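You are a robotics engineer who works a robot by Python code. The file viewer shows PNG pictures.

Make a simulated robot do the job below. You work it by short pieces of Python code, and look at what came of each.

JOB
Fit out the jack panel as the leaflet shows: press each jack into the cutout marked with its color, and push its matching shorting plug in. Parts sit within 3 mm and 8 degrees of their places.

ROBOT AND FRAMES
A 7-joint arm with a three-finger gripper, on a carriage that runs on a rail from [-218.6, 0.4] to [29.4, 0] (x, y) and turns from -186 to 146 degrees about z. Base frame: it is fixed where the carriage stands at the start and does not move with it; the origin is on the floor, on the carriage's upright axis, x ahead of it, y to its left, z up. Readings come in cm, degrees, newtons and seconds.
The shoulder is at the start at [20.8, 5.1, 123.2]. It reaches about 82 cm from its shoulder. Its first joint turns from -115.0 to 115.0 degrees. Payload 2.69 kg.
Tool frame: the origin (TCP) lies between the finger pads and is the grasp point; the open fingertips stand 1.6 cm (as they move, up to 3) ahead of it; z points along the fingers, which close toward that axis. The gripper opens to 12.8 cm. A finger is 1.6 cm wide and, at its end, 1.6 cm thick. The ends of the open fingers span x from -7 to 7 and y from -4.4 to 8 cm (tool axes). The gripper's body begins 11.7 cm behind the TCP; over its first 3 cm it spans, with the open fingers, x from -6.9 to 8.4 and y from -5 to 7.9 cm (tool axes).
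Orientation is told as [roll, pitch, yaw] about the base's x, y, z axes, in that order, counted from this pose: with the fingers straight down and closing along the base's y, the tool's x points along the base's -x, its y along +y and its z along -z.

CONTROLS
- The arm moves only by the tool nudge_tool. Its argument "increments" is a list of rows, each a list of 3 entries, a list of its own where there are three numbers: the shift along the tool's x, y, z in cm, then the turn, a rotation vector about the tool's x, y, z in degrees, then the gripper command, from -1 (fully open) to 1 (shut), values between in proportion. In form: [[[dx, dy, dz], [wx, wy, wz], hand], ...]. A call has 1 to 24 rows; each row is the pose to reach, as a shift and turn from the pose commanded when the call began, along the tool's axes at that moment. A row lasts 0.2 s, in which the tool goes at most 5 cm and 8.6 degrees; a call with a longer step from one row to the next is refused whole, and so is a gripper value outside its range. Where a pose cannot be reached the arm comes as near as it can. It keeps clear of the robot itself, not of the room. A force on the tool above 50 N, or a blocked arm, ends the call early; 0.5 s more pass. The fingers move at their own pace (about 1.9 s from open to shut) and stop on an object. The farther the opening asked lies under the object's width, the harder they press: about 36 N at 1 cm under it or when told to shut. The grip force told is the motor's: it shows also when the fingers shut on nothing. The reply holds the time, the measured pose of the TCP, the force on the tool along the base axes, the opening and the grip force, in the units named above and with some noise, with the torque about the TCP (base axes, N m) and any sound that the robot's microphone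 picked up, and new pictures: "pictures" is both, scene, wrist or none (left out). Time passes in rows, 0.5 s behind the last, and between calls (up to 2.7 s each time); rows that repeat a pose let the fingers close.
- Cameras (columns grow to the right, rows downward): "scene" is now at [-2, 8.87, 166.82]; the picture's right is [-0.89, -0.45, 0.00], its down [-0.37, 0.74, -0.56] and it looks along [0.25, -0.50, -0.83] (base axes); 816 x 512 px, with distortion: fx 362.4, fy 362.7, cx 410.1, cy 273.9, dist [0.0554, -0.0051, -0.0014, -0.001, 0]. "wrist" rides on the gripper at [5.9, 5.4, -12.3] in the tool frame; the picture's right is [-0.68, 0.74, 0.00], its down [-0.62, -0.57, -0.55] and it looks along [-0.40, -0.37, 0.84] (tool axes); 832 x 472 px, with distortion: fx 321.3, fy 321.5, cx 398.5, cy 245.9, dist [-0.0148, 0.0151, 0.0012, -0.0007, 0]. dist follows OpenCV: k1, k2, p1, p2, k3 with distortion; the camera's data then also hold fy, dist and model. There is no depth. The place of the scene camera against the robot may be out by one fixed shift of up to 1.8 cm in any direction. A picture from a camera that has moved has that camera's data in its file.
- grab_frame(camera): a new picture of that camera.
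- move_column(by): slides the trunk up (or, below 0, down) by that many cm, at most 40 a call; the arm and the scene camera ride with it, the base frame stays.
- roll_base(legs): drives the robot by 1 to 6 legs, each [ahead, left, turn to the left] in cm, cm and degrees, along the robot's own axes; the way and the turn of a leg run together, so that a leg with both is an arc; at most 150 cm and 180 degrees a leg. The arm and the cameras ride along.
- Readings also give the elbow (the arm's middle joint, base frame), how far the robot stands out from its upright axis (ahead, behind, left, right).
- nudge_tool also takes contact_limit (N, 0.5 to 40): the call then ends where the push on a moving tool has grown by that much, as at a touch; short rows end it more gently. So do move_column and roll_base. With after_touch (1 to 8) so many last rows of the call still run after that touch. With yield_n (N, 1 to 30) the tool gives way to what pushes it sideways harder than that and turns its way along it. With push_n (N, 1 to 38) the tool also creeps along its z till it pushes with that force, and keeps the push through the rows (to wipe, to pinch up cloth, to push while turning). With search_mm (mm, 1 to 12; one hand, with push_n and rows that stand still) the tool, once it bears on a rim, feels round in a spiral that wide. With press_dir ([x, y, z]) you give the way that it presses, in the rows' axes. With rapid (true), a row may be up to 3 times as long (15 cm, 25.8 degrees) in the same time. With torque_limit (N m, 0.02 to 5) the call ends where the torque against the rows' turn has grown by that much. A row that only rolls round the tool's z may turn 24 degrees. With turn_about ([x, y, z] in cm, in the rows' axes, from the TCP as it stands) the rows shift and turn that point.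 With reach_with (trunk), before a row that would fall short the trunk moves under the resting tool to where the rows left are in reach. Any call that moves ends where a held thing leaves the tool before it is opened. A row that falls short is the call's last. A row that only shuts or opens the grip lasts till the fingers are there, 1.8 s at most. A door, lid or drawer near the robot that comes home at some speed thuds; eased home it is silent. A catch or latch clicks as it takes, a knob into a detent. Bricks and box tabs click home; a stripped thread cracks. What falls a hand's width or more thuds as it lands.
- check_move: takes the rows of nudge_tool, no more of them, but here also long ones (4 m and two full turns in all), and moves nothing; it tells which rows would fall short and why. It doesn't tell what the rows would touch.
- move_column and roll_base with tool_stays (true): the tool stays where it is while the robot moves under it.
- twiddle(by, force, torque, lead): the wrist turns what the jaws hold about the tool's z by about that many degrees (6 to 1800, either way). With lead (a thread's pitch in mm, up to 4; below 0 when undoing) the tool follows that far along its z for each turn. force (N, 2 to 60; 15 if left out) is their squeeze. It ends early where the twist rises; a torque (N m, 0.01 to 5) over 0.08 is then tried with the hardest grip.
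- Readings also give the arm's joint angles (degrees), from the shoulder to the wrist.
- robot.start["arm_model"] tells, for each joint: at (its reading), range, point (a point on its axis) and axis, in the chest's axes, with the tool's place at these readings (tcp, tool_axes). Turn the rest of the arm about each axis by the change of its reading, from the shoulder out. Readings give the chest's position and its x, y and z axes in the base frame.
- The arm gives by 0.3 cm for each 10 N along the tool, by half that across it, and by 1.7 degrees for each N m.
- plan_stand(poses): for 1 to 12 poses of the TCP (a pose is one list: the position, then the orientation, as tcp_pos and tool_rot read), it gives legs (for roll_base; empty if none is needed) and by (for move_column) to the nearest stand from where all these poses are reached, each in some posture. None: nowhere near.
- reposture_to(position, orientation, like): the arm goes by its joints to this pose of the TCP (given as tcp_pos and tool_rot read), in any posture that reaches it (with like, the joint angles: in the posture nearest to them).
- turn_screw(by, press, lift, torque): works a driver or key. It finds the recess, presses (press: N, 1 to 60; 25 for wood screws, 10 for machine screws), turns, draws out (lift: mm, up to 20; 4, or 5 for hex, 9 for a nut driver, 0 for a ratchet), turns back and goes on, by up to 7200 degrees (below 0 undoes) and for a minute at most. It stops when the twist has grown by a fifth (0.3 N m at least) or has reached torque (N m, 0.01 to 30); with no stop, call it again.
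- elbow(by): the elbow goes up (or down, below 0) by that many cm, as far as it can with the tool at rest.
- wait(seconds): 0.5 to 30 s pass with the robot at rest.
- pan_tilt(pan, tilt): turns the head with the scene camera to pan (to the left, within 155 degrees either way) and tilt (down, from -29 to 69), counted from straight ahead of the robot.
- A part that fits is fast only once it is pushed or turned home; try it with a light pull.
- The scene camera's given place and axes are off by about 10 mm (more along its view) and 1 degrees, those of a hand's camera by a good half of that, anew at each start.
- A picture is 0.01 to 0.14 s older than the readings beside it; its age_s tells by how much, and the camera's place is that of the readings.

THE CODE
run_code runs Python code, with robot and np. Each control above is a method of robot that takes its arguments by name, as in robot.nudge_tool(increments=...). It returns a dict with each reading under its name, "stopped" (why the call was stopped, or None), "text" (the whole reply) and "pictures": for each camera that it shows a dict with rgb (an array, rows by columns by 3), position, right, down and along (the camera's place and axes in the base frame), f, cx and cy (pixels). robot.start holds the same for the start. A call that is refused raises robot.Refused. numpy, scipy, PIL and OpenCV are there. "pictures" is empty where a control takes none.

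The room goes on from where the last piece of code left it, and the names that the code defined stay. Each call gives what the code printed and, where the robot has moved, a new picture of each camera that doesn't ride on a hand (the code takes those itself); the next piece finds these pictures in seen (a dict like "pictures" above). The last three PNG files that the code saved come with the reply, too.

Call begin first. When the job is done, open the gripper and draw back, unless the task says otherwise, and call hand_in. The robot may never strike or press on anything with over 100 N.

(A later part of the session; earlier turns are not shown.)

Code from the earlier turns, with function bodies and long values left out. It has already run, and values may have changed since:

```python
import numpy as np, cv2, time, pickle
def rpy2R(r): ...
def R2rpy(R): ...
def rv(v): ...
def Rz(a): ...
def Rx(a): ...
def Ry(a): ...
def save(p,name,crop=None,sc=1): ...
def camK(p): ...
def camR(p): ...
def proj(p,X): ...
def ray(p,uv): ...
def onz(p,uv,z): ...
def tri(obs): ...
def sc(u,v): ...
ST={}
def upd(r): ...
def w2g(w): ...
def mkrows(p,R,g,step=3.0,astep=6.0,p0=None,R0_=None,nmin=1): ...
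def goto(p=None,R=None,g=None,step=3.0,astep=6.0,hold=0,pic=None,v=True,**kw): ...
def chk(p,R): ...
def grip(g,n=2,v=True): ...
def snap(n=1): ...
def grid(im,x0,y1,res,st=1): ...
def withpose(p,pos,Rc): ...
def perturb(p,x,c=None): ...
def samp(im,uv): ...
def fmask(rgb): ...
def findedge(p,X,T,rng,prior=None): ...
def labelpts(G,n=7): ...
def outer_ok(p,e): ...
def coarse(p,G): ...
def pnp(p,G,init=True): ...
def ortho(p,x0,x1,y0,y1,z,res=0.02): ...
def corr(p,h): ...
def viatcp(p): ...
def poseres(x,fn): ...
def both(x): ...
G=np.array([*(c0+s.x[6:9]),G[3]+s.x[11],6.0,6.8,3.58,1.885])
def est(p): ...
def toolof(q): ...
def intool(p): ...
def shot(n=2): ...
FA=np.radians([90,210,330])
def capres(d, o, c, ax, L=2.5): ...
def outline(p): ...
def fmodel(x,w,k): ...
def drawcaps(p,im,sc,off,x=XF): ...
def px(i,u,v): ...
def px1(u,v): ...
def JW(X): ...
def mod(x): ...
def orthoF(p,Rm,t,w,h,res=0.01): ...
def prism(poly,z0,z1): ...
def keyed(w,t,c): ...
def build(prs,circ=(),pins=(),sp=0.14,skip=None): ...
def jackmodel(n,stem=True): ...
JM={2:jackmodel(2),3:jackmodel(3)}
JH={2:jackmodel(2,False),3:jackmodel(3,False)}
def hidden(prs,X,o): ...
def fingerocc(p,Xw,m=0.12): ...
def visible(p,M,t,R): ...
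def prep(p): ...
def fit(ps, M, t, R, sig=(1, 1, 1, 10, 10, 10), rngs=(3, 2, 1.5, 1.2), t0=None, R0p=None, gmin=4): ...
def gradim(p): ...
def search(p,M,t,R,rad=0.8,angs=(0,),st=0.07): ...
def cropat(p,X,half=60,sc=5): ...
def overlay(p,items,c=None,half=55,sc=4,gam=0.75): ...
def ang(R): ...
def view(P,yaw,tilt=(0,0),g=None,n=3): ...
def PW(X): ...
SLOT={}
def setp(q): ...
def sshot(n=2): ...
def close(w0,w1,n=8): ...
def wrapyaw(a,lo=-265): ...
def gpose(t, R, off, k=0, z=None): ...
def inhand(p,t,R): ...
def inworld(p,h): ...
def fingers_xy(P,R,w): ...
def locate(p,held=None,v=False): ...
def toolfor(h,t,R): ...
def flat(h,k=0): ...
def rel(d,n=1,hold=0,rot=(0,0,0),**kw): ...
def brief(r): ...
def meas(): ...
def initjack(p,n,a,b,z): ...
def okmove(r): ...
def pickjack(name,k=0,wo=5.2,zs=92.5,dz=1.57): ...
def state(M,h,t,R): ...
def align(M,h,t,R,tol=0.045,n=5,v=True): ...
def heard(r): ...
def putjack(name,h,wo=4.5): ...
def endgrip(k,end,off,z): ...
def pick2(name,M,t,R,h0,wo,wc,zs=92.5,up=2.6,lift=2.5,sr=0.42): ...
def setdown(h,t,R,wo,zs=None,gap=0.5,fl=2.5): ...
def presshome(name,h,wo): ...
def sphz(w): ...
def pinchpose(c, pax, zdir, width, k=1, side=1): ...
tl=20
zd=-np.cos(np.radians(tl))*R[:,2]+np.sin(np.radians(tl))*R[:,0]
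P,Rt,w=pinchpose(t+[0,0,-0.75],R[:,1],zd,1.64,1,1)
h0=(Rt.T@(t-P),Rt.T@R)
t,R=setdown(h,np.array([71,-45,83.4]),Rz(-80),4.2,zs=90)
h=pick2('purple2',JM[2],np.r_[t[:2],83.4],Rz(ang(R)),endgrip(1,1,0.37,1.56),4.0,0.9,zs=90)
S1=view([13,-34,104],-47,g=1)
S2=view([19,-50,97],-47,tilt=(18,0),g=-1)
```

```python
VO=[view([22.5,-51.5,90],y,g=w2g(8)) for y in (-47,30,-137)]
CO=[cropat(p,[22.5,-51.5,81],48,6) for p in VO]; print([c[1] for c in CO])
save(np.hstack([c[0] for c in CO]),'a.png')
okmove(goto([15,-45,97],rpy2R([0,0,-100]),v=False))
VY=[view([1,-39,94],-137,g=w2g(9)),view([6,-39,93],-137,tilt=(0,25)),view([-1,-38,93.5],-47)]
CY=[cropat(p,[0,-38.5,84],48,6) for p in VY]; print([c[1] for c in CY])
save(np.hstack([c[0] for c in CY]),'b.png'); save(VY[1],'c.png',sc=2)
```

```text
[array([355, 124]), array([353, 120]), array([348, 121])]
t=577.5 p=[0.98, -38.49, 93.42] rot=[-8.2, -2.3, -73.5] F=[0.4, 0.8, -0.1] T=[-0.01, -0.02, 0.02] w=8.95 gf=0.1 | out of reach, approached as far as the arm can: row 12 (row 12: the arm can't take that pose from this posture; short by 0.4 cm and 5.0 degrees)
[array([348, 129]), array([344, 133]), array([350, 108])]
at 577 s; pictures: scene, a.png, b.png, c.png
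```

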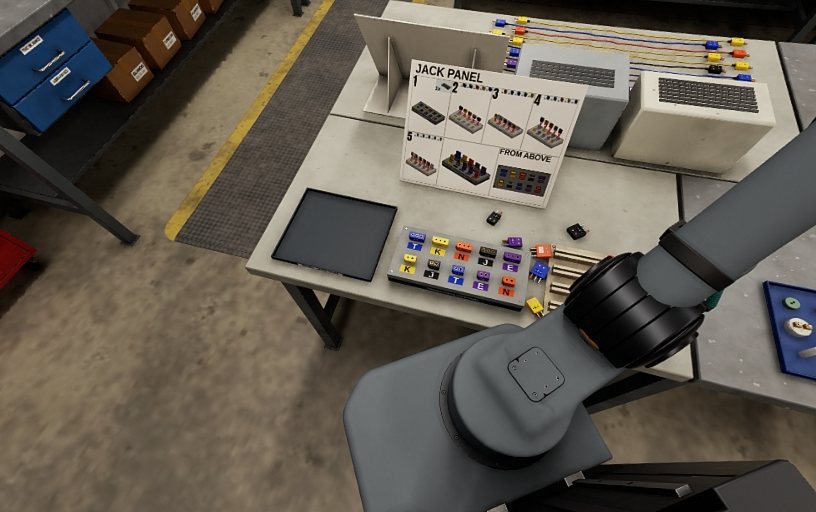

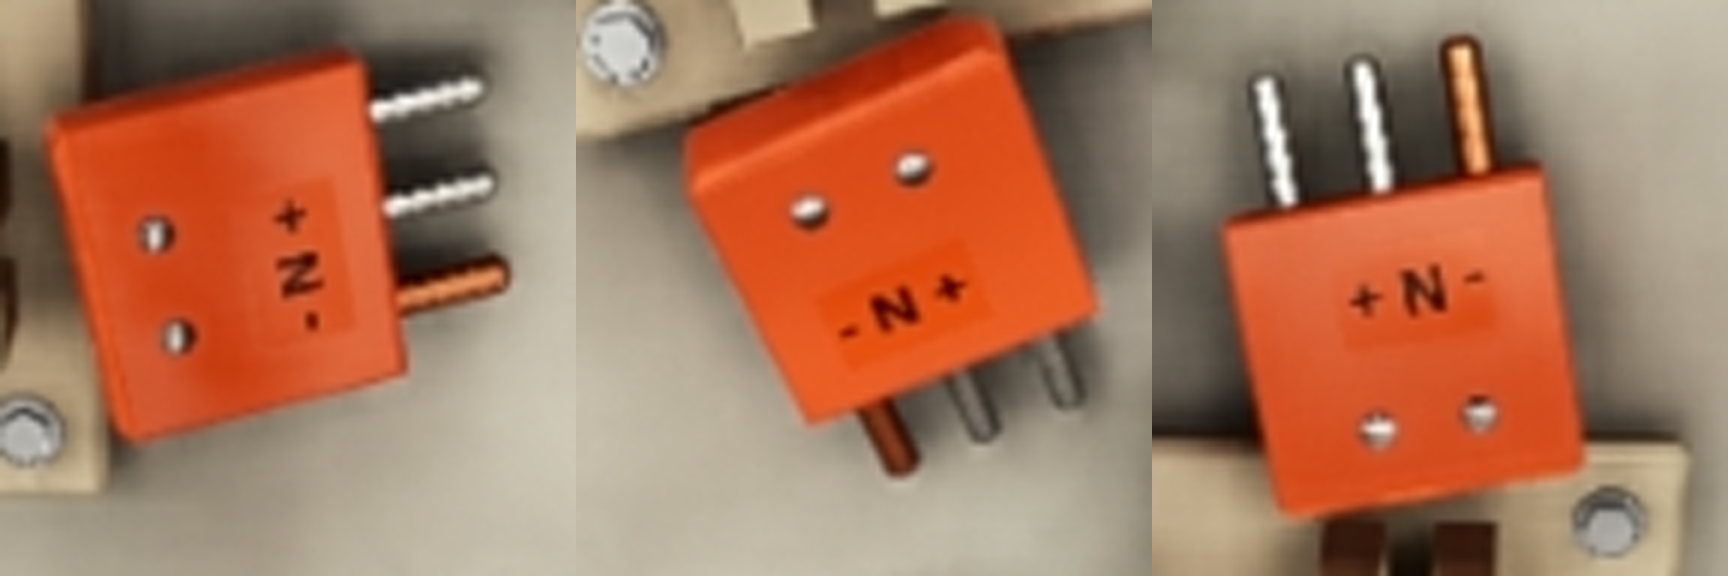

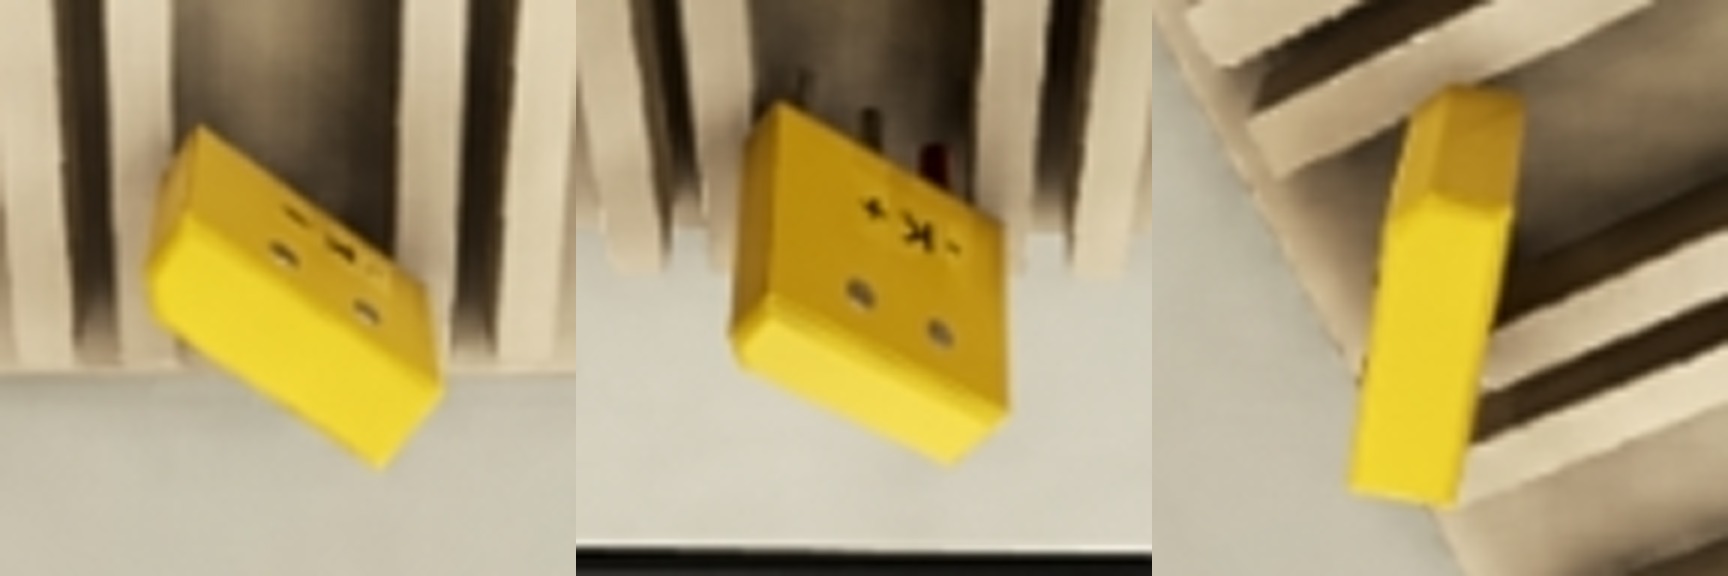

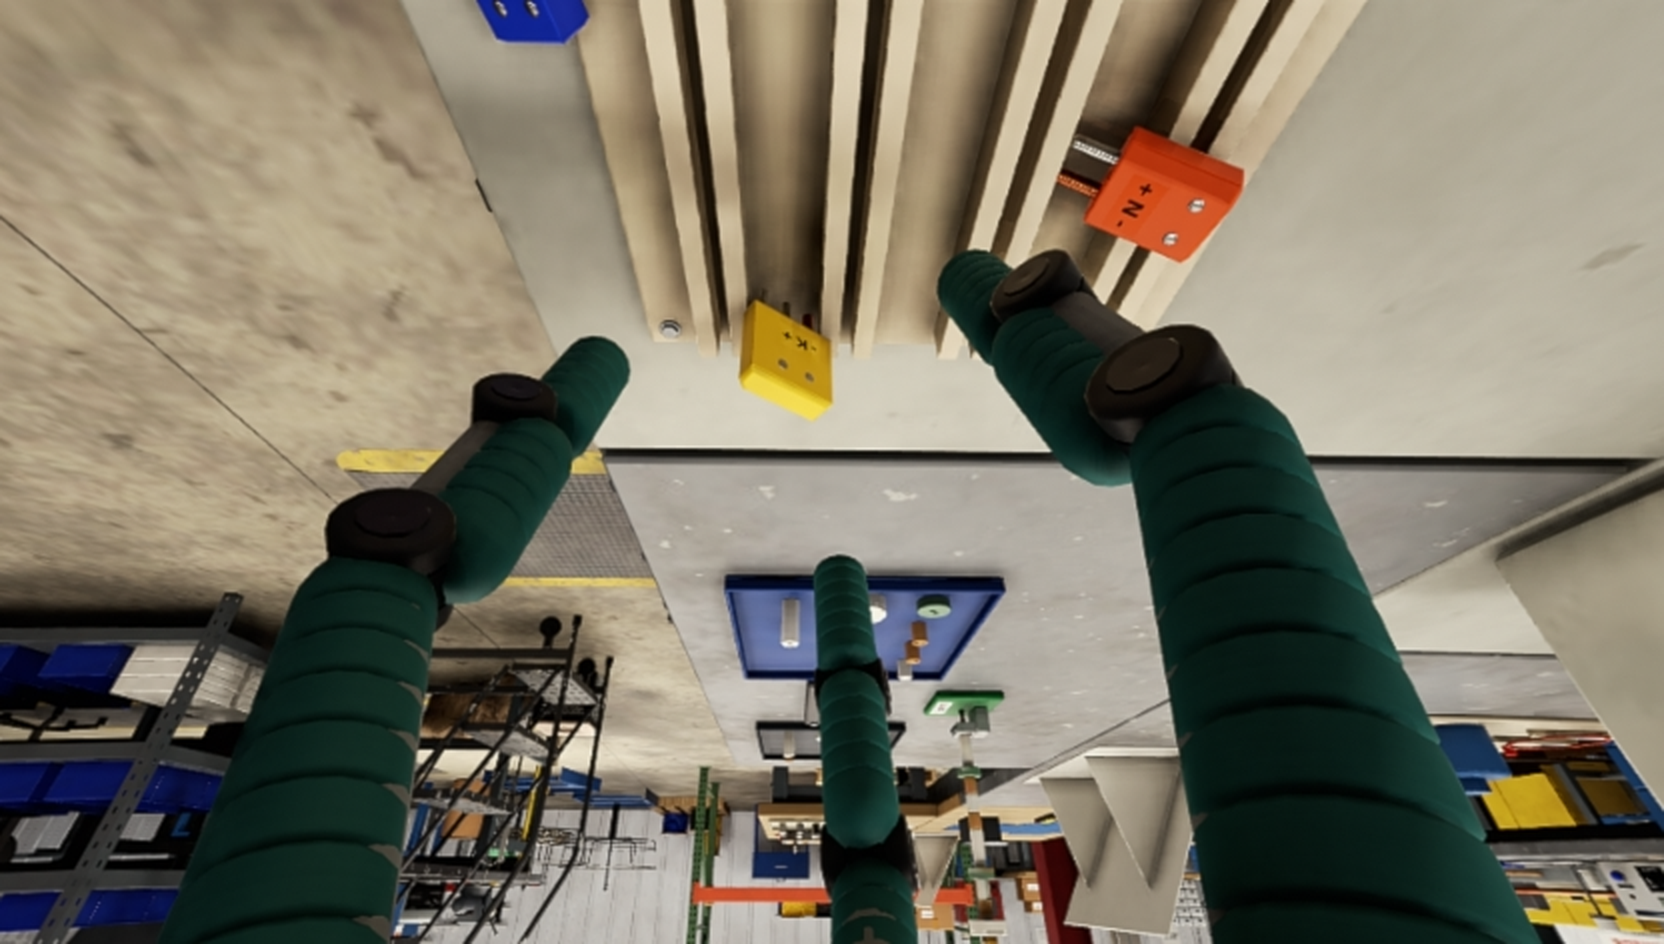

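```python
def pc(C,i,u,v,n=576,sc=6): return C[i][1]+(np.array([u-n*i,v])+0.5)/sc-0.5
pts={'s1':[(155,235),(913,166),(1378,429)],'s2':[(177,337),(810,211),(1480,413)],'tipP':[(488,89),(1072,409),(1264,71)],'tipM':[(499,183),(987,444),(1360,55)],'tipN':[(513,273),(905,477),(1461,33)],
'fP':[(366,68),(1101,308),(1226,235)],'fN':[(407,371),(809,425),(1543,179)],'bP':[(48,140),(1000,55),(1283,518)],'bN':[(127,443),(692,195),(1587,467)]}
XQ={}
for k,v in pts.items():
    X,e=tri([(VO[i],pc(CO,i,*v[i])) for i in range(3)]); XQ[k]=X; print(k,X,np.round(e,1))
o=(XQ['fP']+XQ['fN'])/2; ux=XQ['fP']-XQ['fN']; ux[2]=0; ux/=np.linalg.norm(ux); uy=np.array([ux[1],-ux[0],0])
for k,X in XQ.items(): print(k,round((X-o)@ux,2),round((X-o)@uy,2))
# rack: rail top corners in S1/S2
for a,b in [((917,271),(804,9)),((913,293),(804,46)),((907,365),(804,146)),((905,386),(804,183))]:
    print(tri([(S1,np.array(a)/2-0.25),(S2,np.array(b)/2-0.25)]))
save(np.hstack([grid(ortho(S2,-4,24,-56,-32,82.0,0.03),-4,-32,0.03),grid(ortho(S1,-4,24,-56,-32,82.0,0.03),-4,-32,0.03)]),'a.png')
```

```text
s1 [ 21.01  -50.712  81.556] [0.4 0.7 0.8]
s2 [ 21.235 -51.9    81.586] [0.5 0.7 0.8]
tipP [ 24.753 -49.437  80.207] [0.3 0.7 0.9]
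tipM [ 24.953 -50.522  80.253] [0.6 0.5 0.9]
tipN [ 25.195 -51.626  80.201] [0.7 0.6 1.2]
fP [ 23.227 -48.982  81.162] [1.1 1.2 1.6]
fN [ 23.874 -52.531  81.125] [1.  0.5 1.5]
bP [ 19.966 -49.587  81.852] [1.3 1.1 0.8]
bN [ 20.679 -53.105  81.866] [1.  1.4 1.4]
s1 0.5 -2.49
s2 -0.71 -2.48
tipP 1.08 1.42
tipM -0.02 1.42
tipN -1.15 1.46
fP 1.8 0.0
fN -1.8 0.0
bP 1.79 -3.32
bN -1.8 -3.25
(array([ 19.356, -34.855,  81.711]), [0.28424394075770365, 0.3707694809826141])
(array([ 19.335, -36.073,  81.461]), [0.539720111772812, 0.7057786309345533])
(array([ 19.31 , -39.951,  82.055]), [0.6551124364857096, 0.8802832466088967])
(array([ 19.337, -41.326,  81.84 ]), [0.44384363777077335, 0.5988944009813029])
at 577 s; pictures: a.png
```

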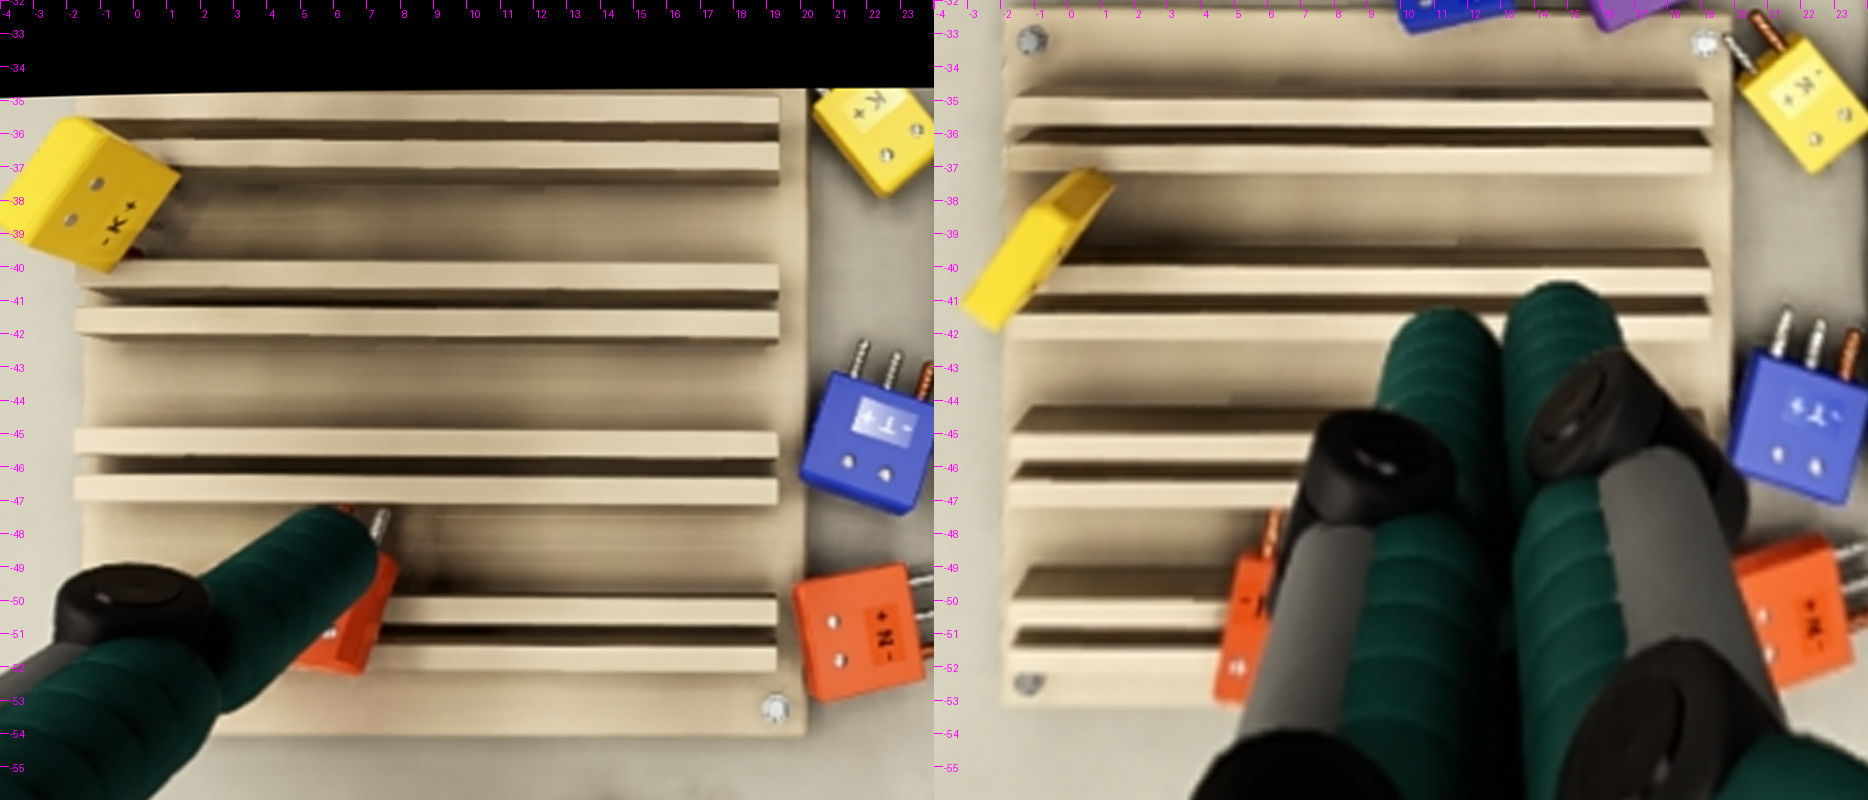

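```python
lib=r'''
def plugmodel(n,L=3.45,t=1.27,pins=True,bv=0.12):
    w=2.54+1.11*(n-2)
    b=prism([[-w/2,-t/2],[w/2,-t/2],[w/2,t/2],[-w/2,t/2]],0,L)
    E=[]
    for a,c in b['E']:
        a=a.copy();c=c.copy()
        if a[2]==L and c[2]==L:
            for q in (a,c): q[2]-=bv*0.3; q[0]-=np.sign(q[0])*bv*0.3; q[1]-=np.sign(q[1])*bv*0.3
        E.append((a,c))
    b['E']=E; b['D'][0]-=bv*0.3; b['D'][2:]-=bv*0.3
    circ=[([sx*0.6,sy*(t/2+0.01),2.52],0.21,[1,0,0],[0,0,1]) for sx in (-1,1) for sy in (-1,1)]
    pn=[([(i-(n-1)/2)*1.11,0,-0.15],[(i-(n-1)/2)*1.11,0,-1.3],0.24 if i==0 else 0.2) for i in range(n)] if pins else []
    M=build([b],circ,pn)
    if pins:
        X=[[(i-(n-1)/2)*1.11+d,0,-1.5+abs(d)*0.2] for i in range(n) for d in (-0.05,0,0.05)]
        M['X']=np.vstack([M['X'],X]); M['T']=np.vstack([M['T'],[[1,0,0]]*len(X)]); M['K']=np.r_[M['K'],[21]*len(X)]
    M['w']=w; M['L']=L; return M
def plugR(a,xdir):
    z=-np.array(a,float); z/=np.linalg.norm(z); x=np.array(xdir,float); x-=z*(x@z); x/=np.linalg.norm(x); return np.c_[x,np.cross(z,x),z]
def desc(t,R): return f"o={np.round(t,2)} c={np.round(t+R[:,2]*1.7,2)} pins_az={np.degrees(np.arctan2(-R[1,2],-R[0,2])):.1f} pins_el={np.degrees(np.arcsin(-R[2,2])):.1f} x_el={np.degrees(np.arcsin(R[2,0])):.1f} x_az={ang(R):.1f} yz={R[2,1]:.2f}"
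'''
open('lib10.py','w').write(lib); exec(lib)
a=(XQ['fP']+XQ['fN']-XQ['bP']-XQ['bN']); R=plugR(a,XQ['fP']-XQ['fN']); t=(XQ['fP']+XQ['fN'])/2+R[:,1]*0.635*(-np.sign(R[2,1]))
for L in (3.3,3.4,3.5,3.6):
    M=plugmodel(3,L); t1,R1,inf=fit(VO,M,t,R,sig=(1,1,1,10,10,10)); print(L,desc(t1,R1),inf)
    print('   ',[fit([p],M,t1,R1,sig=(.1,.1,.1,.5,.5,.5))[2] for p in VO])
M=plugmodel(3,3.45); t1,R1,inf=fit(VO,M,t,R,sig=(1,1,1,10,10,10)); PP={'orange3':(t1,R1)}
top=np.vstack([np.hstack([overlay(p,[(M,t1,R1)],c=t1+R1[:,2],half=48,sc=5) for p in VO])])
A,_=tri([(VY[0],pc(CY,0,170,255)),(VY[1],pc(CY,1,752,330)),(VY[2],pc(CY,2,1448,212))]); B,_=tri([(VY[0],pc(CY,0,408,432)),(VY[1],pc(CY,1,980,438)),(VY[2],pc(CY,2,1403,497))]); print(A,B)
R=plugR([0,0,-1],A-B); t=(A+B)/2-[0,0,3.45]; t1,R1,inf=fit(VY+[S1,S2],M,t,R,sig=(1,1,1,10,10,10)); print(desc(t1,R1),inf); PP['yellow3']=(t1,R1)
save(np.vstack([top,np.hstack([overlay(p,[(M,t1,R1)],c=t1+R1[:,2],half=48,sc=5) for p in VY])]),'a.png')
```

```text
3.3 o=[ 23.4  -50.76  80.49] c=[ 21.77 -51.06  80.87] pins_az=10.6 pins_el=-13.0 x_el=-1.3 x_az=100.9 yz=-0.97 {'n': 565, 'med': 0.4, 'inl': 0.69}
    [{'n': 184, 'med': 0.27, 'inl': 0.82}, {'n': 202, 'med': 0.2, 'inl': 0.77}, {'n': 221, 'med': 0.31, 'inl': 0.71}]
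3.4 o=[ 23.42 -50.76  80.67] c=[ 21.77 -51.06  80.93] pins_az=10.3 pins_el=-8.7 x_el=-1.6 x_az=100.5 yz=-0.99 {'n': 591, 'med': 0.46, 'inl': 0.62}
    [{'n': 185, 'med': 0.33, 'inl': 0.68}, {'n': 223, 'med': 0.18, 'inl': 0.88}, {'n': 215, 'med': 0.34, 'inl': 0.74}]
3.5 o=[ 23.47 -50.75  80.51] c=[ 21.83 -51.07  80.83] pins_az=11.1 pins_el=-10.8 x_el=-1.0 x_az=101.3 yz=-0.98 {'n': 636, 'med': 0.35, 'inl': 0.72}
    [{'n': 196, 'med': 0.23, 'inl': 0.75}, {'n': 217, 'med': 0.17, 'inl': 0.88}, {'n': 235, 'med': 0.21, 'inl': 0.82}]
3.6 o=[ 23.48 -50.76  80.47] c=[ 21.84 -51.07  80.81] pins_az=10.7 pins_el=-11.5 x_el=-0.9 x_az=100.9 yz=-0.98 {'n': 623, 'med': 0.45, 'inl': 0.61}
    [{'n': 223, 'med': 0.4, 'inl': 0.63}, {'n': 206, 'med': 0.28, 'inl': 0.83}, {'n': 223, 'med': 0.26, 'inl': 0.77}]
[  0.954 -37.175  85.567] [ -1.092 -39.945  85.587]
o=[ -0.02 -38.43  82.22] c=[ -0.02 -38.45  83.92] pins_az=108.1 pins_el=-89.5 x_el=0.3 x_az=53.8 yz=0.01 {'n': 885, 'med': 0.35, 'inl': 0.75}
at 577 s; pictures: a.png
```

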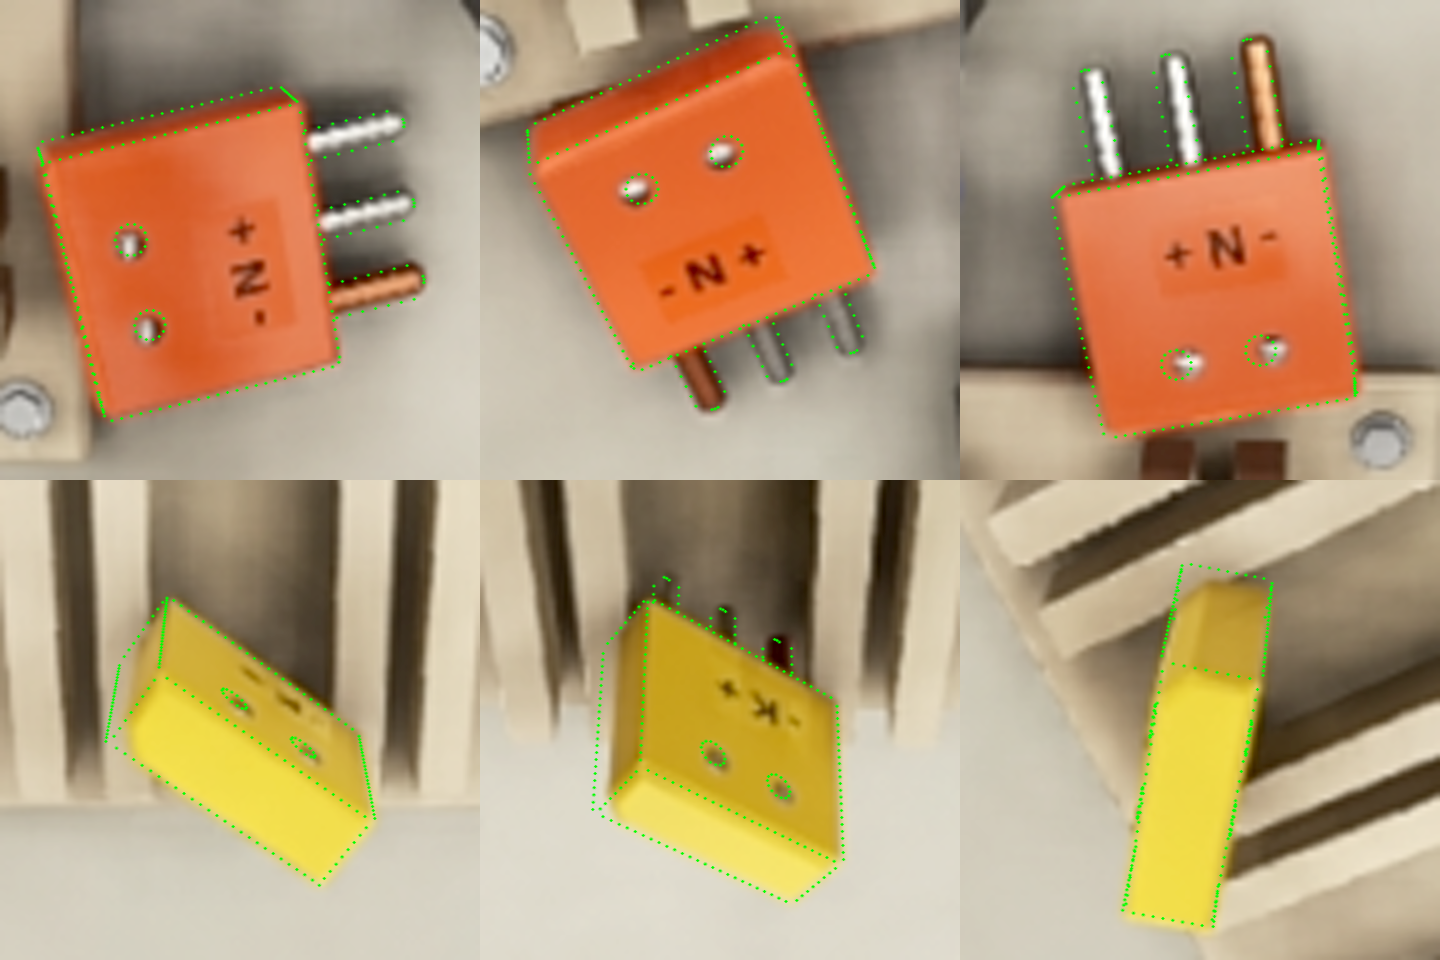

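```python
lib=r'''
def plugmodel(n,L=3.5,t=1.27,pins=True,bv=0.15,ch=0.38):
    w=2.54+1.11*(n-2)
    b=prism(keyed(w,t,ch),0,L-bv); top=prism(keyed(w-2*bv,t-2*bv,ch-0.6*bv),L-bv,L-0.001)
    top['E']=[(a,c) for a,c in top['E'] if a[2]>L-0.01 and c[2]>L-0.01]
    circ=[([sx*0.6,sy*(t/2+0.01),2.52],0.21,[1,0,0],[0,0,1]) for sx in (-1,1) for sy in (-1,1)]
    pn=[([(i-(n-1)/2)*1.11,0,-0.15],[(i-(n-1)/2)*1.11,0,-1.3],0.24 if i==0 else 0.2) for i in range(n)] if pins else []
    M=build([b,top],circ,pn)
    if pins:
        X=[[(i-(n-1)/2)*1.11+d,0,-1.5+abs(d)*0.2] for i in range(n) for d in (-0.05,0,0.05)]
        M['X']=np.vstack([M['X'],X]); M['T']=np.vstack([M['T'],[[1,0,0]]*len(X)]); M['K']=np.r_[M['K'],[21]*len(X)]
    M['w']=w; M['L']=L; return M
PM={2:plugmodel(2),3:plugmodel(3)}; PB={2:plugmodel(2,pins=False),3:plugmodel(3,pins=False)}
def flatplug(c,az,up):
    # up=-1: back face (-X+) up ; up=+1: front face up
    a=np.array([np.cos(np.radians(az)),np.sin(np.radians(az)),0]); y=np.array([0,0,up],float); z=-a; R=np.c_[np.cross(y,z),y,z]
    return np.array(c,float)-z*1.75,R
'''
open('lib11.py','w').write(lib); exec(lib)
PP['orange3']=fit(VO,PM[3],*PP['orange3'],sig=(1,1,1,10,10,10))[:2]; print(desc(*PP['orange3']))
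t1,R1,inf=fit(VY+[S1,S2],PM[3],*PP['yellow3'],sig=(1,1,1,10,10,10)); PP['yellow3']=(t1,R1); print(desc(t1,R1),inf)
ims=[overlay(p,[(PM[3],t1,R1)],c=t1+R1[:,2],half=40,sc=4) for p in (VY[1],VY[2])]
def lie(p,front,back,z,up):
    A,B=onz(p,np.array([front,back])/2-0.25,z); return flatplug(np.r_[((A+B)/2)[:2],z-0.635],np.degrees(np.arctan2(*(A-B)[1::-1])),up)
for k,p,f,b,z,up,ps in [('blue2',S1,(803,194),(735,205),81.4,-1,[S1]),('purple3',S1,(911,172),(846,196),81.4,-1,[S1]),('yellow2',S1,(955,252),(988,300),81.3,-1,[S1,S2]),('blue3',S2,(879,242),(856,318),81.3,-1,[S1,S2]+VO[:2]),('purple2',S2,(1042,425),(971,438),81.27,-1,[S2,S1]),('black2',S2,(1106,582),(1140,527),81.27,-1,[S2,S1]),('black3',S2,(676,597),(725,553),81.27,-1,[S2]),('orange2',VY[1],(1110,177),(1215,220),83.4,1,[VY[1],S2,S1])]:
    M=PM[int(k[-1])]; t,R=lie(p,f,b,z,up); t,R,_=search(p,M,t,R,rad=0.35,angs=range(-8,9,2)); t,R,inf=fit(ps,M,t,R,sig=(1,1,0.15,5,5,10)); PP[k]=(t,R); print(k,desc(t,R),inf)
    ims.append(overlay(p,[(M,t,R)],c=t+R[:,2],half=40,sc=4))
save(np.vstack([np.hstack(ims[:5]),np.hstack(ims[5:])]),'a.png')
```

```text
o=[ 23.47 -50.75  80.54] c=[ 21.82 -51.06  80.78] pins_az=10.5 pins_el=-8.0 x_el=-0.6 x_az=100.6 yz=-0.99
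o=[ -0.02 -38.45  82.23] c=[ -0.02 -38.46  83.93] pins_az=128.5 pins_el=-89.5 x_el=0.1 x_az=53.7 yz=0.01 {'n': 1059, 'med': 0.33, 'inl': 0.77}
blue2 o=[ 13.17 -31.08  80.84] c=[ 11.5  -31.42  80.85] pins_az=11.5 pins_el=-0.2 x_el=-4.9 x_az=101.6 yz=-1.00 {'n': 188, 'med': 0.3, 'inl': 0.79}
purple3 o=[ 18.61 -30.21  80.72] c=[ 17.06 -30.88  80.58] pins_az=23.6 pins_el=5.0 x_el=-5.7 x_az=113.1 yz=-0.99 {'n': 221, 'med': 0.23, 'inl': 0.76}
yellow2 o=[ 21.35 -34.07  80.76] c=[ 22.45 -35.36  80.71] pins_az=130.2 pins_el=1.7 x_el=0.2 x_az=-139.8 yz=-1.00 {'n': 357, 'med': 0.28, 'inl': 0.78}
blue3 o=[ 22.71 -43.65  80.59] c=[ 22.19 -45.26  80.79] pins_az=72.0 pins_el=-6.6 x_el=1.9 x_az=161.8 yz=-0.99 {'n': 710, 'med': 0.38, 'inl': 0.7}
purple2 o=[ 30.82 -51.84  80.63] c=[ 29.17 -52.26  80.53] pins_az=14.3 pins_el=3.2 x_el=0.4 x_az=104.4 yz=-1.00 {'n': 412, 'med': 0.26, 'inl': 0.75}
black2 o=[ 35.11 -60.26  80.43] c=[ 35.84 -58.73  80.38] pins_az=-115.7 pins_el=1.8 x_el=-0.7 x_az=-25.8 yz=-1.00 {'n': 434, 'med': 0.41, 'inl': 0.66}
black3 o=[ 12.8  -60.77  80.52] c=[ 14.09 -59.66  80.45] pins_az=-139.1 pins_el=2.4 x_el=5.4 x_az=-48.9 yz=-0.99 {'n': 247, 'med': 0.31, 'inl': 0.78}
orange2 o=[  6.7  -48.77  82.68] c=[  6.19 -50.39  82.84] pins_az=72.6 pins_el=-5.7 x_el=3.2 x_az=-17.0 yz=0.99 {'n': 289, 'med': 0.34, 'inl': 0.74}
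at 577 s; pictures: a.png
```

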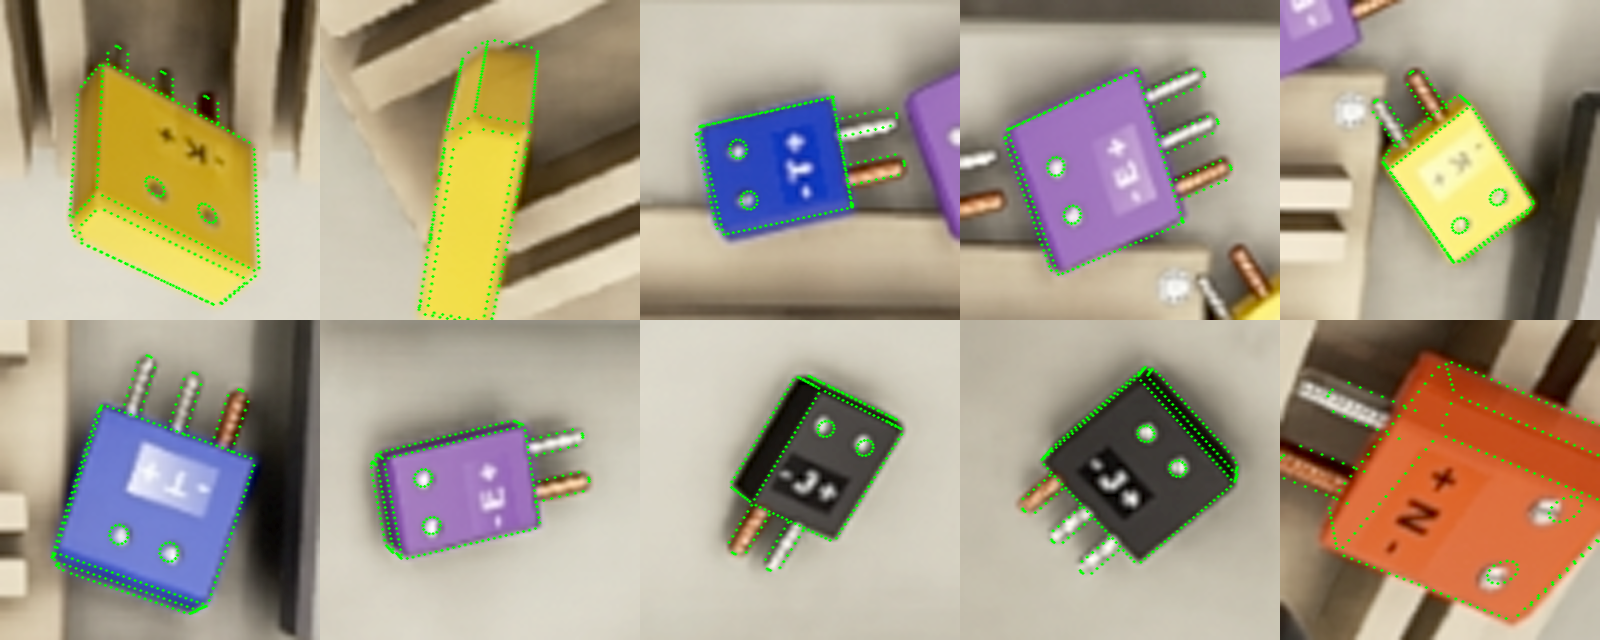

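```python
goto([3,-40,100],rpy2R([0,0,-90]),v=False); goto([20,-45,103],rpy2R([0,0,-70]),g=w2g(6),v=False); print(ST['r']['joint angles'])
goto([42,-42,103],rpy2R([0,0,-47]),v=False); print(ST['r']['joint angles'])
r=upd(robot.roll_base(legs=[[-7.9,-11.55,0],[0,0,-20]])); print(r['text'])
for yaw in (-47,-120,0):
    p=view([42,-41,96],yaw,g=w2g(10)); q=locate(p); print(q['loc'],ST['r']['joint angles'])
save(q,'a.png',sc=1.5)
```

```text
[69.6, -27.7, 16.7, 130.0, -10.1, 38.8, -37.0]
[44.4, -39.5, 13.2, 136.6, -9.5, 35.1, -22.1]
t: 586.3
tcp_pos: [13.17, -43.91, 103.05]
tool_rot: [-0.1, 0.0, -66.6]
ft_force: [-0.2, 0.7, 0.8]
ft_torque: [0.02, 0.03, 0.0]
grip_width: 5.96
grip_force: 0.1
joint angles: [44.5, -39.5, 13.1, 136.6, -9.1, 35.1, -22.5]
elbow: [10.38, -29.25, 149.07]
trunk travel left (down, up): [-83.8, 15.2]
robot x, y, heading: [15.02, 0.02, -75.2]
stands out: [48.4, 77.2, 37.3, 249.2]
chest position: [15.17, -0.06, 122.12]
chest axes: [[0.2555, -0.9668, -0.0002], [0.9668, 0.2555, 0.0003], [-0.0002, -0.0003, 1.0]]
head pan, tilt: [-20.0, 61.9]
{'n': 214, 'med': 0.1, 'd': [-0.01, 0.01, 0.08, 0.0, 0.05, 0.0]} [10.7, -47.1, 33.8, 123.5, -6.7, 26.6, 1.7]
{'n': 213, 'med': 0.08, 'd': [0.05, 0.04, -0.02, 0.02, 0.02, -0.03]} [4.1, -37.7, 31.8, 127.2, -5.2, 23.9, 71.2]
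{'n': 176, 'med': 0.07, 'd': [-0.04, 0.01, -0.03, 0.01, -0.03, 0.0]} [12.0, -49.2, 34.1, 122.3, -8.0, 27.5, -43.8]
at 598 s; pictures: scene, a.png
```

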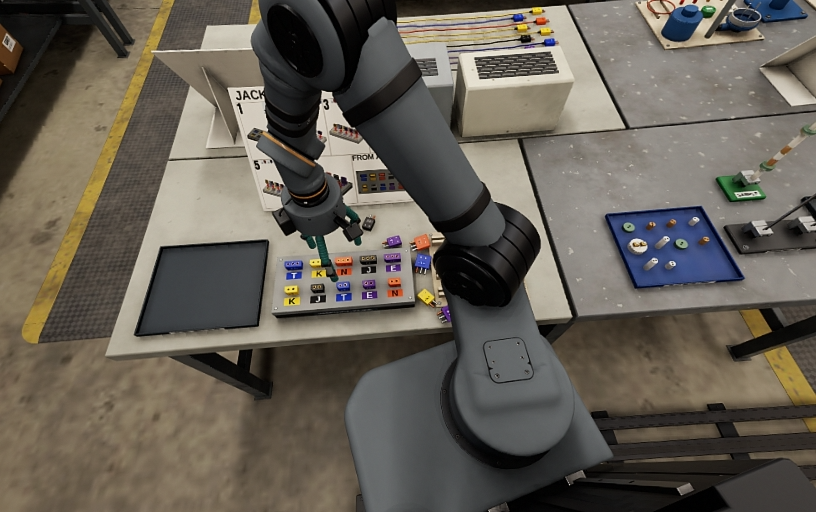

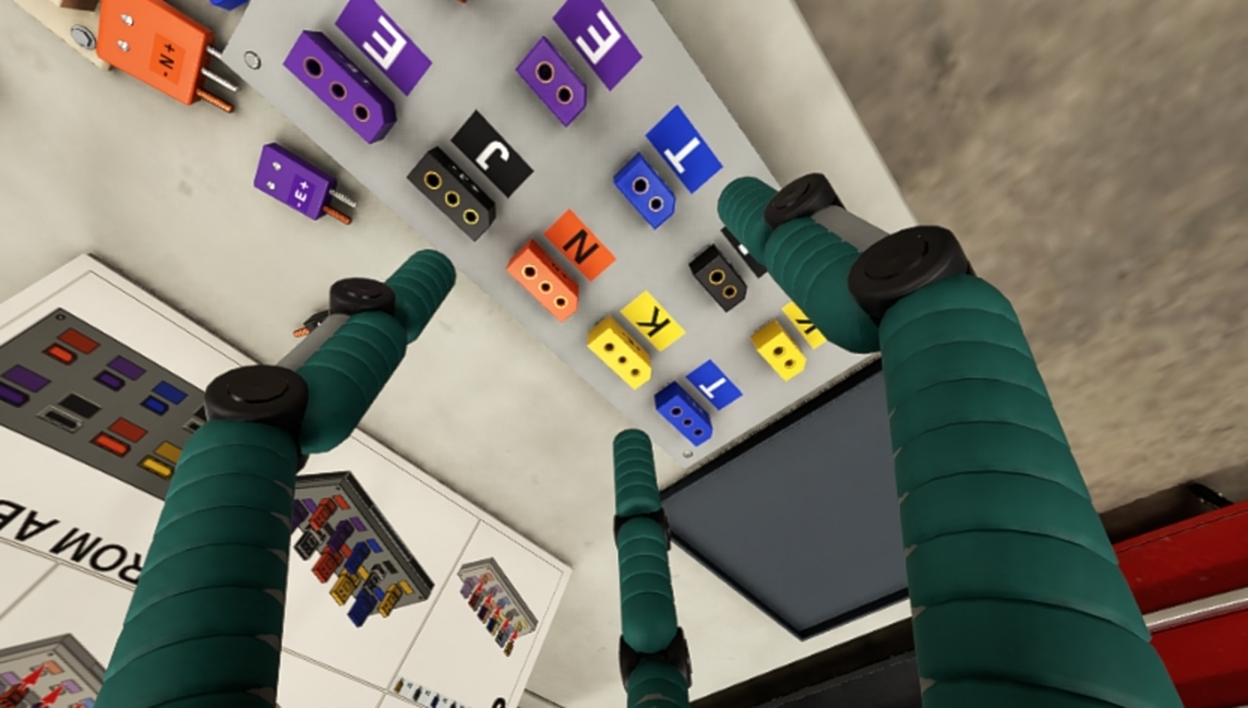

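```python
def flatgrip(k,off,z):
    return np.r_[off*np.cos(FA[k]),off*np.sin(FA[k]),z],rpy2R([0,0,[0,120,-120][k]])
t,R=PP['yellow3']; t=np.r_[t[:2],82.22]; R=Rz(ang(R)); h0=flatgrip(2,0.48,3.8)
P,Rt=toolfor(h0,t,R); okmove(goto([20,-42,98],rpy2R([0,0,-66]),v=False)); print(chk(P,Rt))
h=pick2('yellow3',PM[3],t,R,h0,4.6,1.1,zs=96,up=3.6,lift=3.0); print(ST['r']['joint angles'])
```

```text
every row is in reach
yellow3 [  0.031 -38.56   82.22 ] 53.9 {'n': 223, 'med': 0.26, 'inl': 0.79}
  off [-0.076 -0.032 -0.068]
  closed 2.0 34.1
  inhand [ 0.192 -0.304  3.87 ] [   0.525    0.086 -122.404] {'n': 79, 'med': 0.25, 'inl': 0.84} 2.0
[87.4, -70.3, 31.5, 131.5, -5.1, 19.5, -30.9]
at 612 s; pictures: scene, a.png
```

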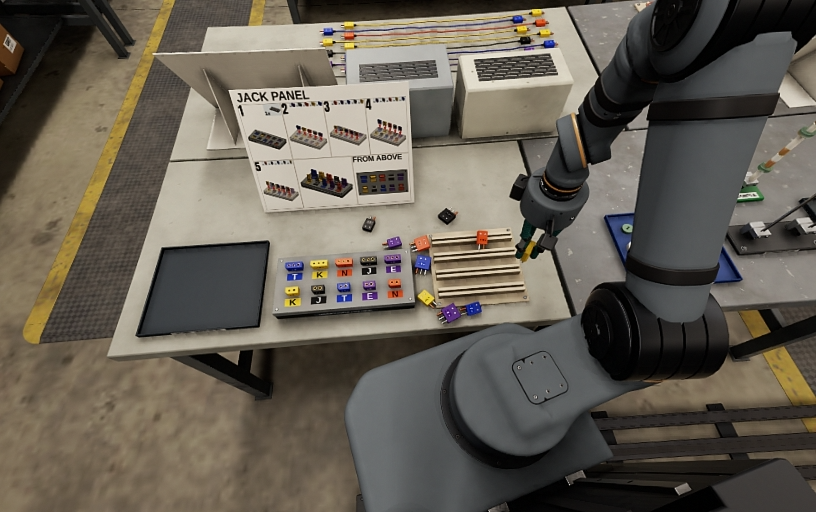

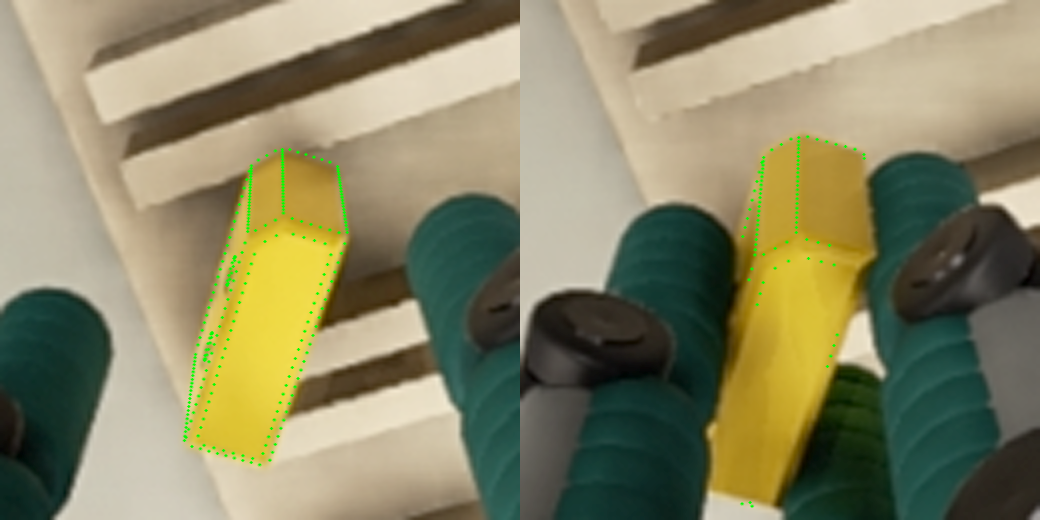

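```python
name='yellow3'; M=PM[3]; RG=Rz(G[3]); seat=SLOT[name]+[0,0,1.57]
P,Rt=toolfor(h,seat+[0,0,2.6],RG); okmove(goto(np.r_[P[:2],96],Rt,v=False)); okmove(goto(P,Rt,step=1,hold=2,v=False))
p=setp(locate(shot(4),(M,h))); print(p['loc'])
fingerocc.__defaults__=(0.03,)
p['fm']=cv2.erode(fmask(p['rgb']).astype(np.uint8),np.ones((5,5)))>0
for sg in (0.1,0.7,3):
    t,R,inf=fit([p],M,*inworld(p,h),sig=(1,1,0.03,sg,sg,10)); h2=inhand(p,t,R); print(h2[0],R2rpy(h2[1]),inf)
im,off=cropat(p,t+[0,0,2],62,7)
save(np.hstack([im,overlay(p,[(M,t,R),(JH[3],seat,RG)],c=t+[0,0,2],half=62,sc=7)]),'a.png')
```

```text
{'n': 152, 'med': 0.08, 'd': [-0.02, 0.04, 0.05, 0.02, 0.01, 0.02]}
[ 0.285 -0.299  3.877] [   0.025    0.024 -120.342] {'n': 110, 'med': 0.25, 'inl': 0.75}
[ 0.26  -0.316  3.875] [   0.145    0.562 -120.501] {'n': 103, 'med': 0.18, 'inl': 0.76}
[ 0.213 -0.315  3.875] [  -1.075    1.042 -122.842] {'n': 103, 'med': 0.4, 'inl': 0.74}
at 618 s; pictures: scene, a.png
```

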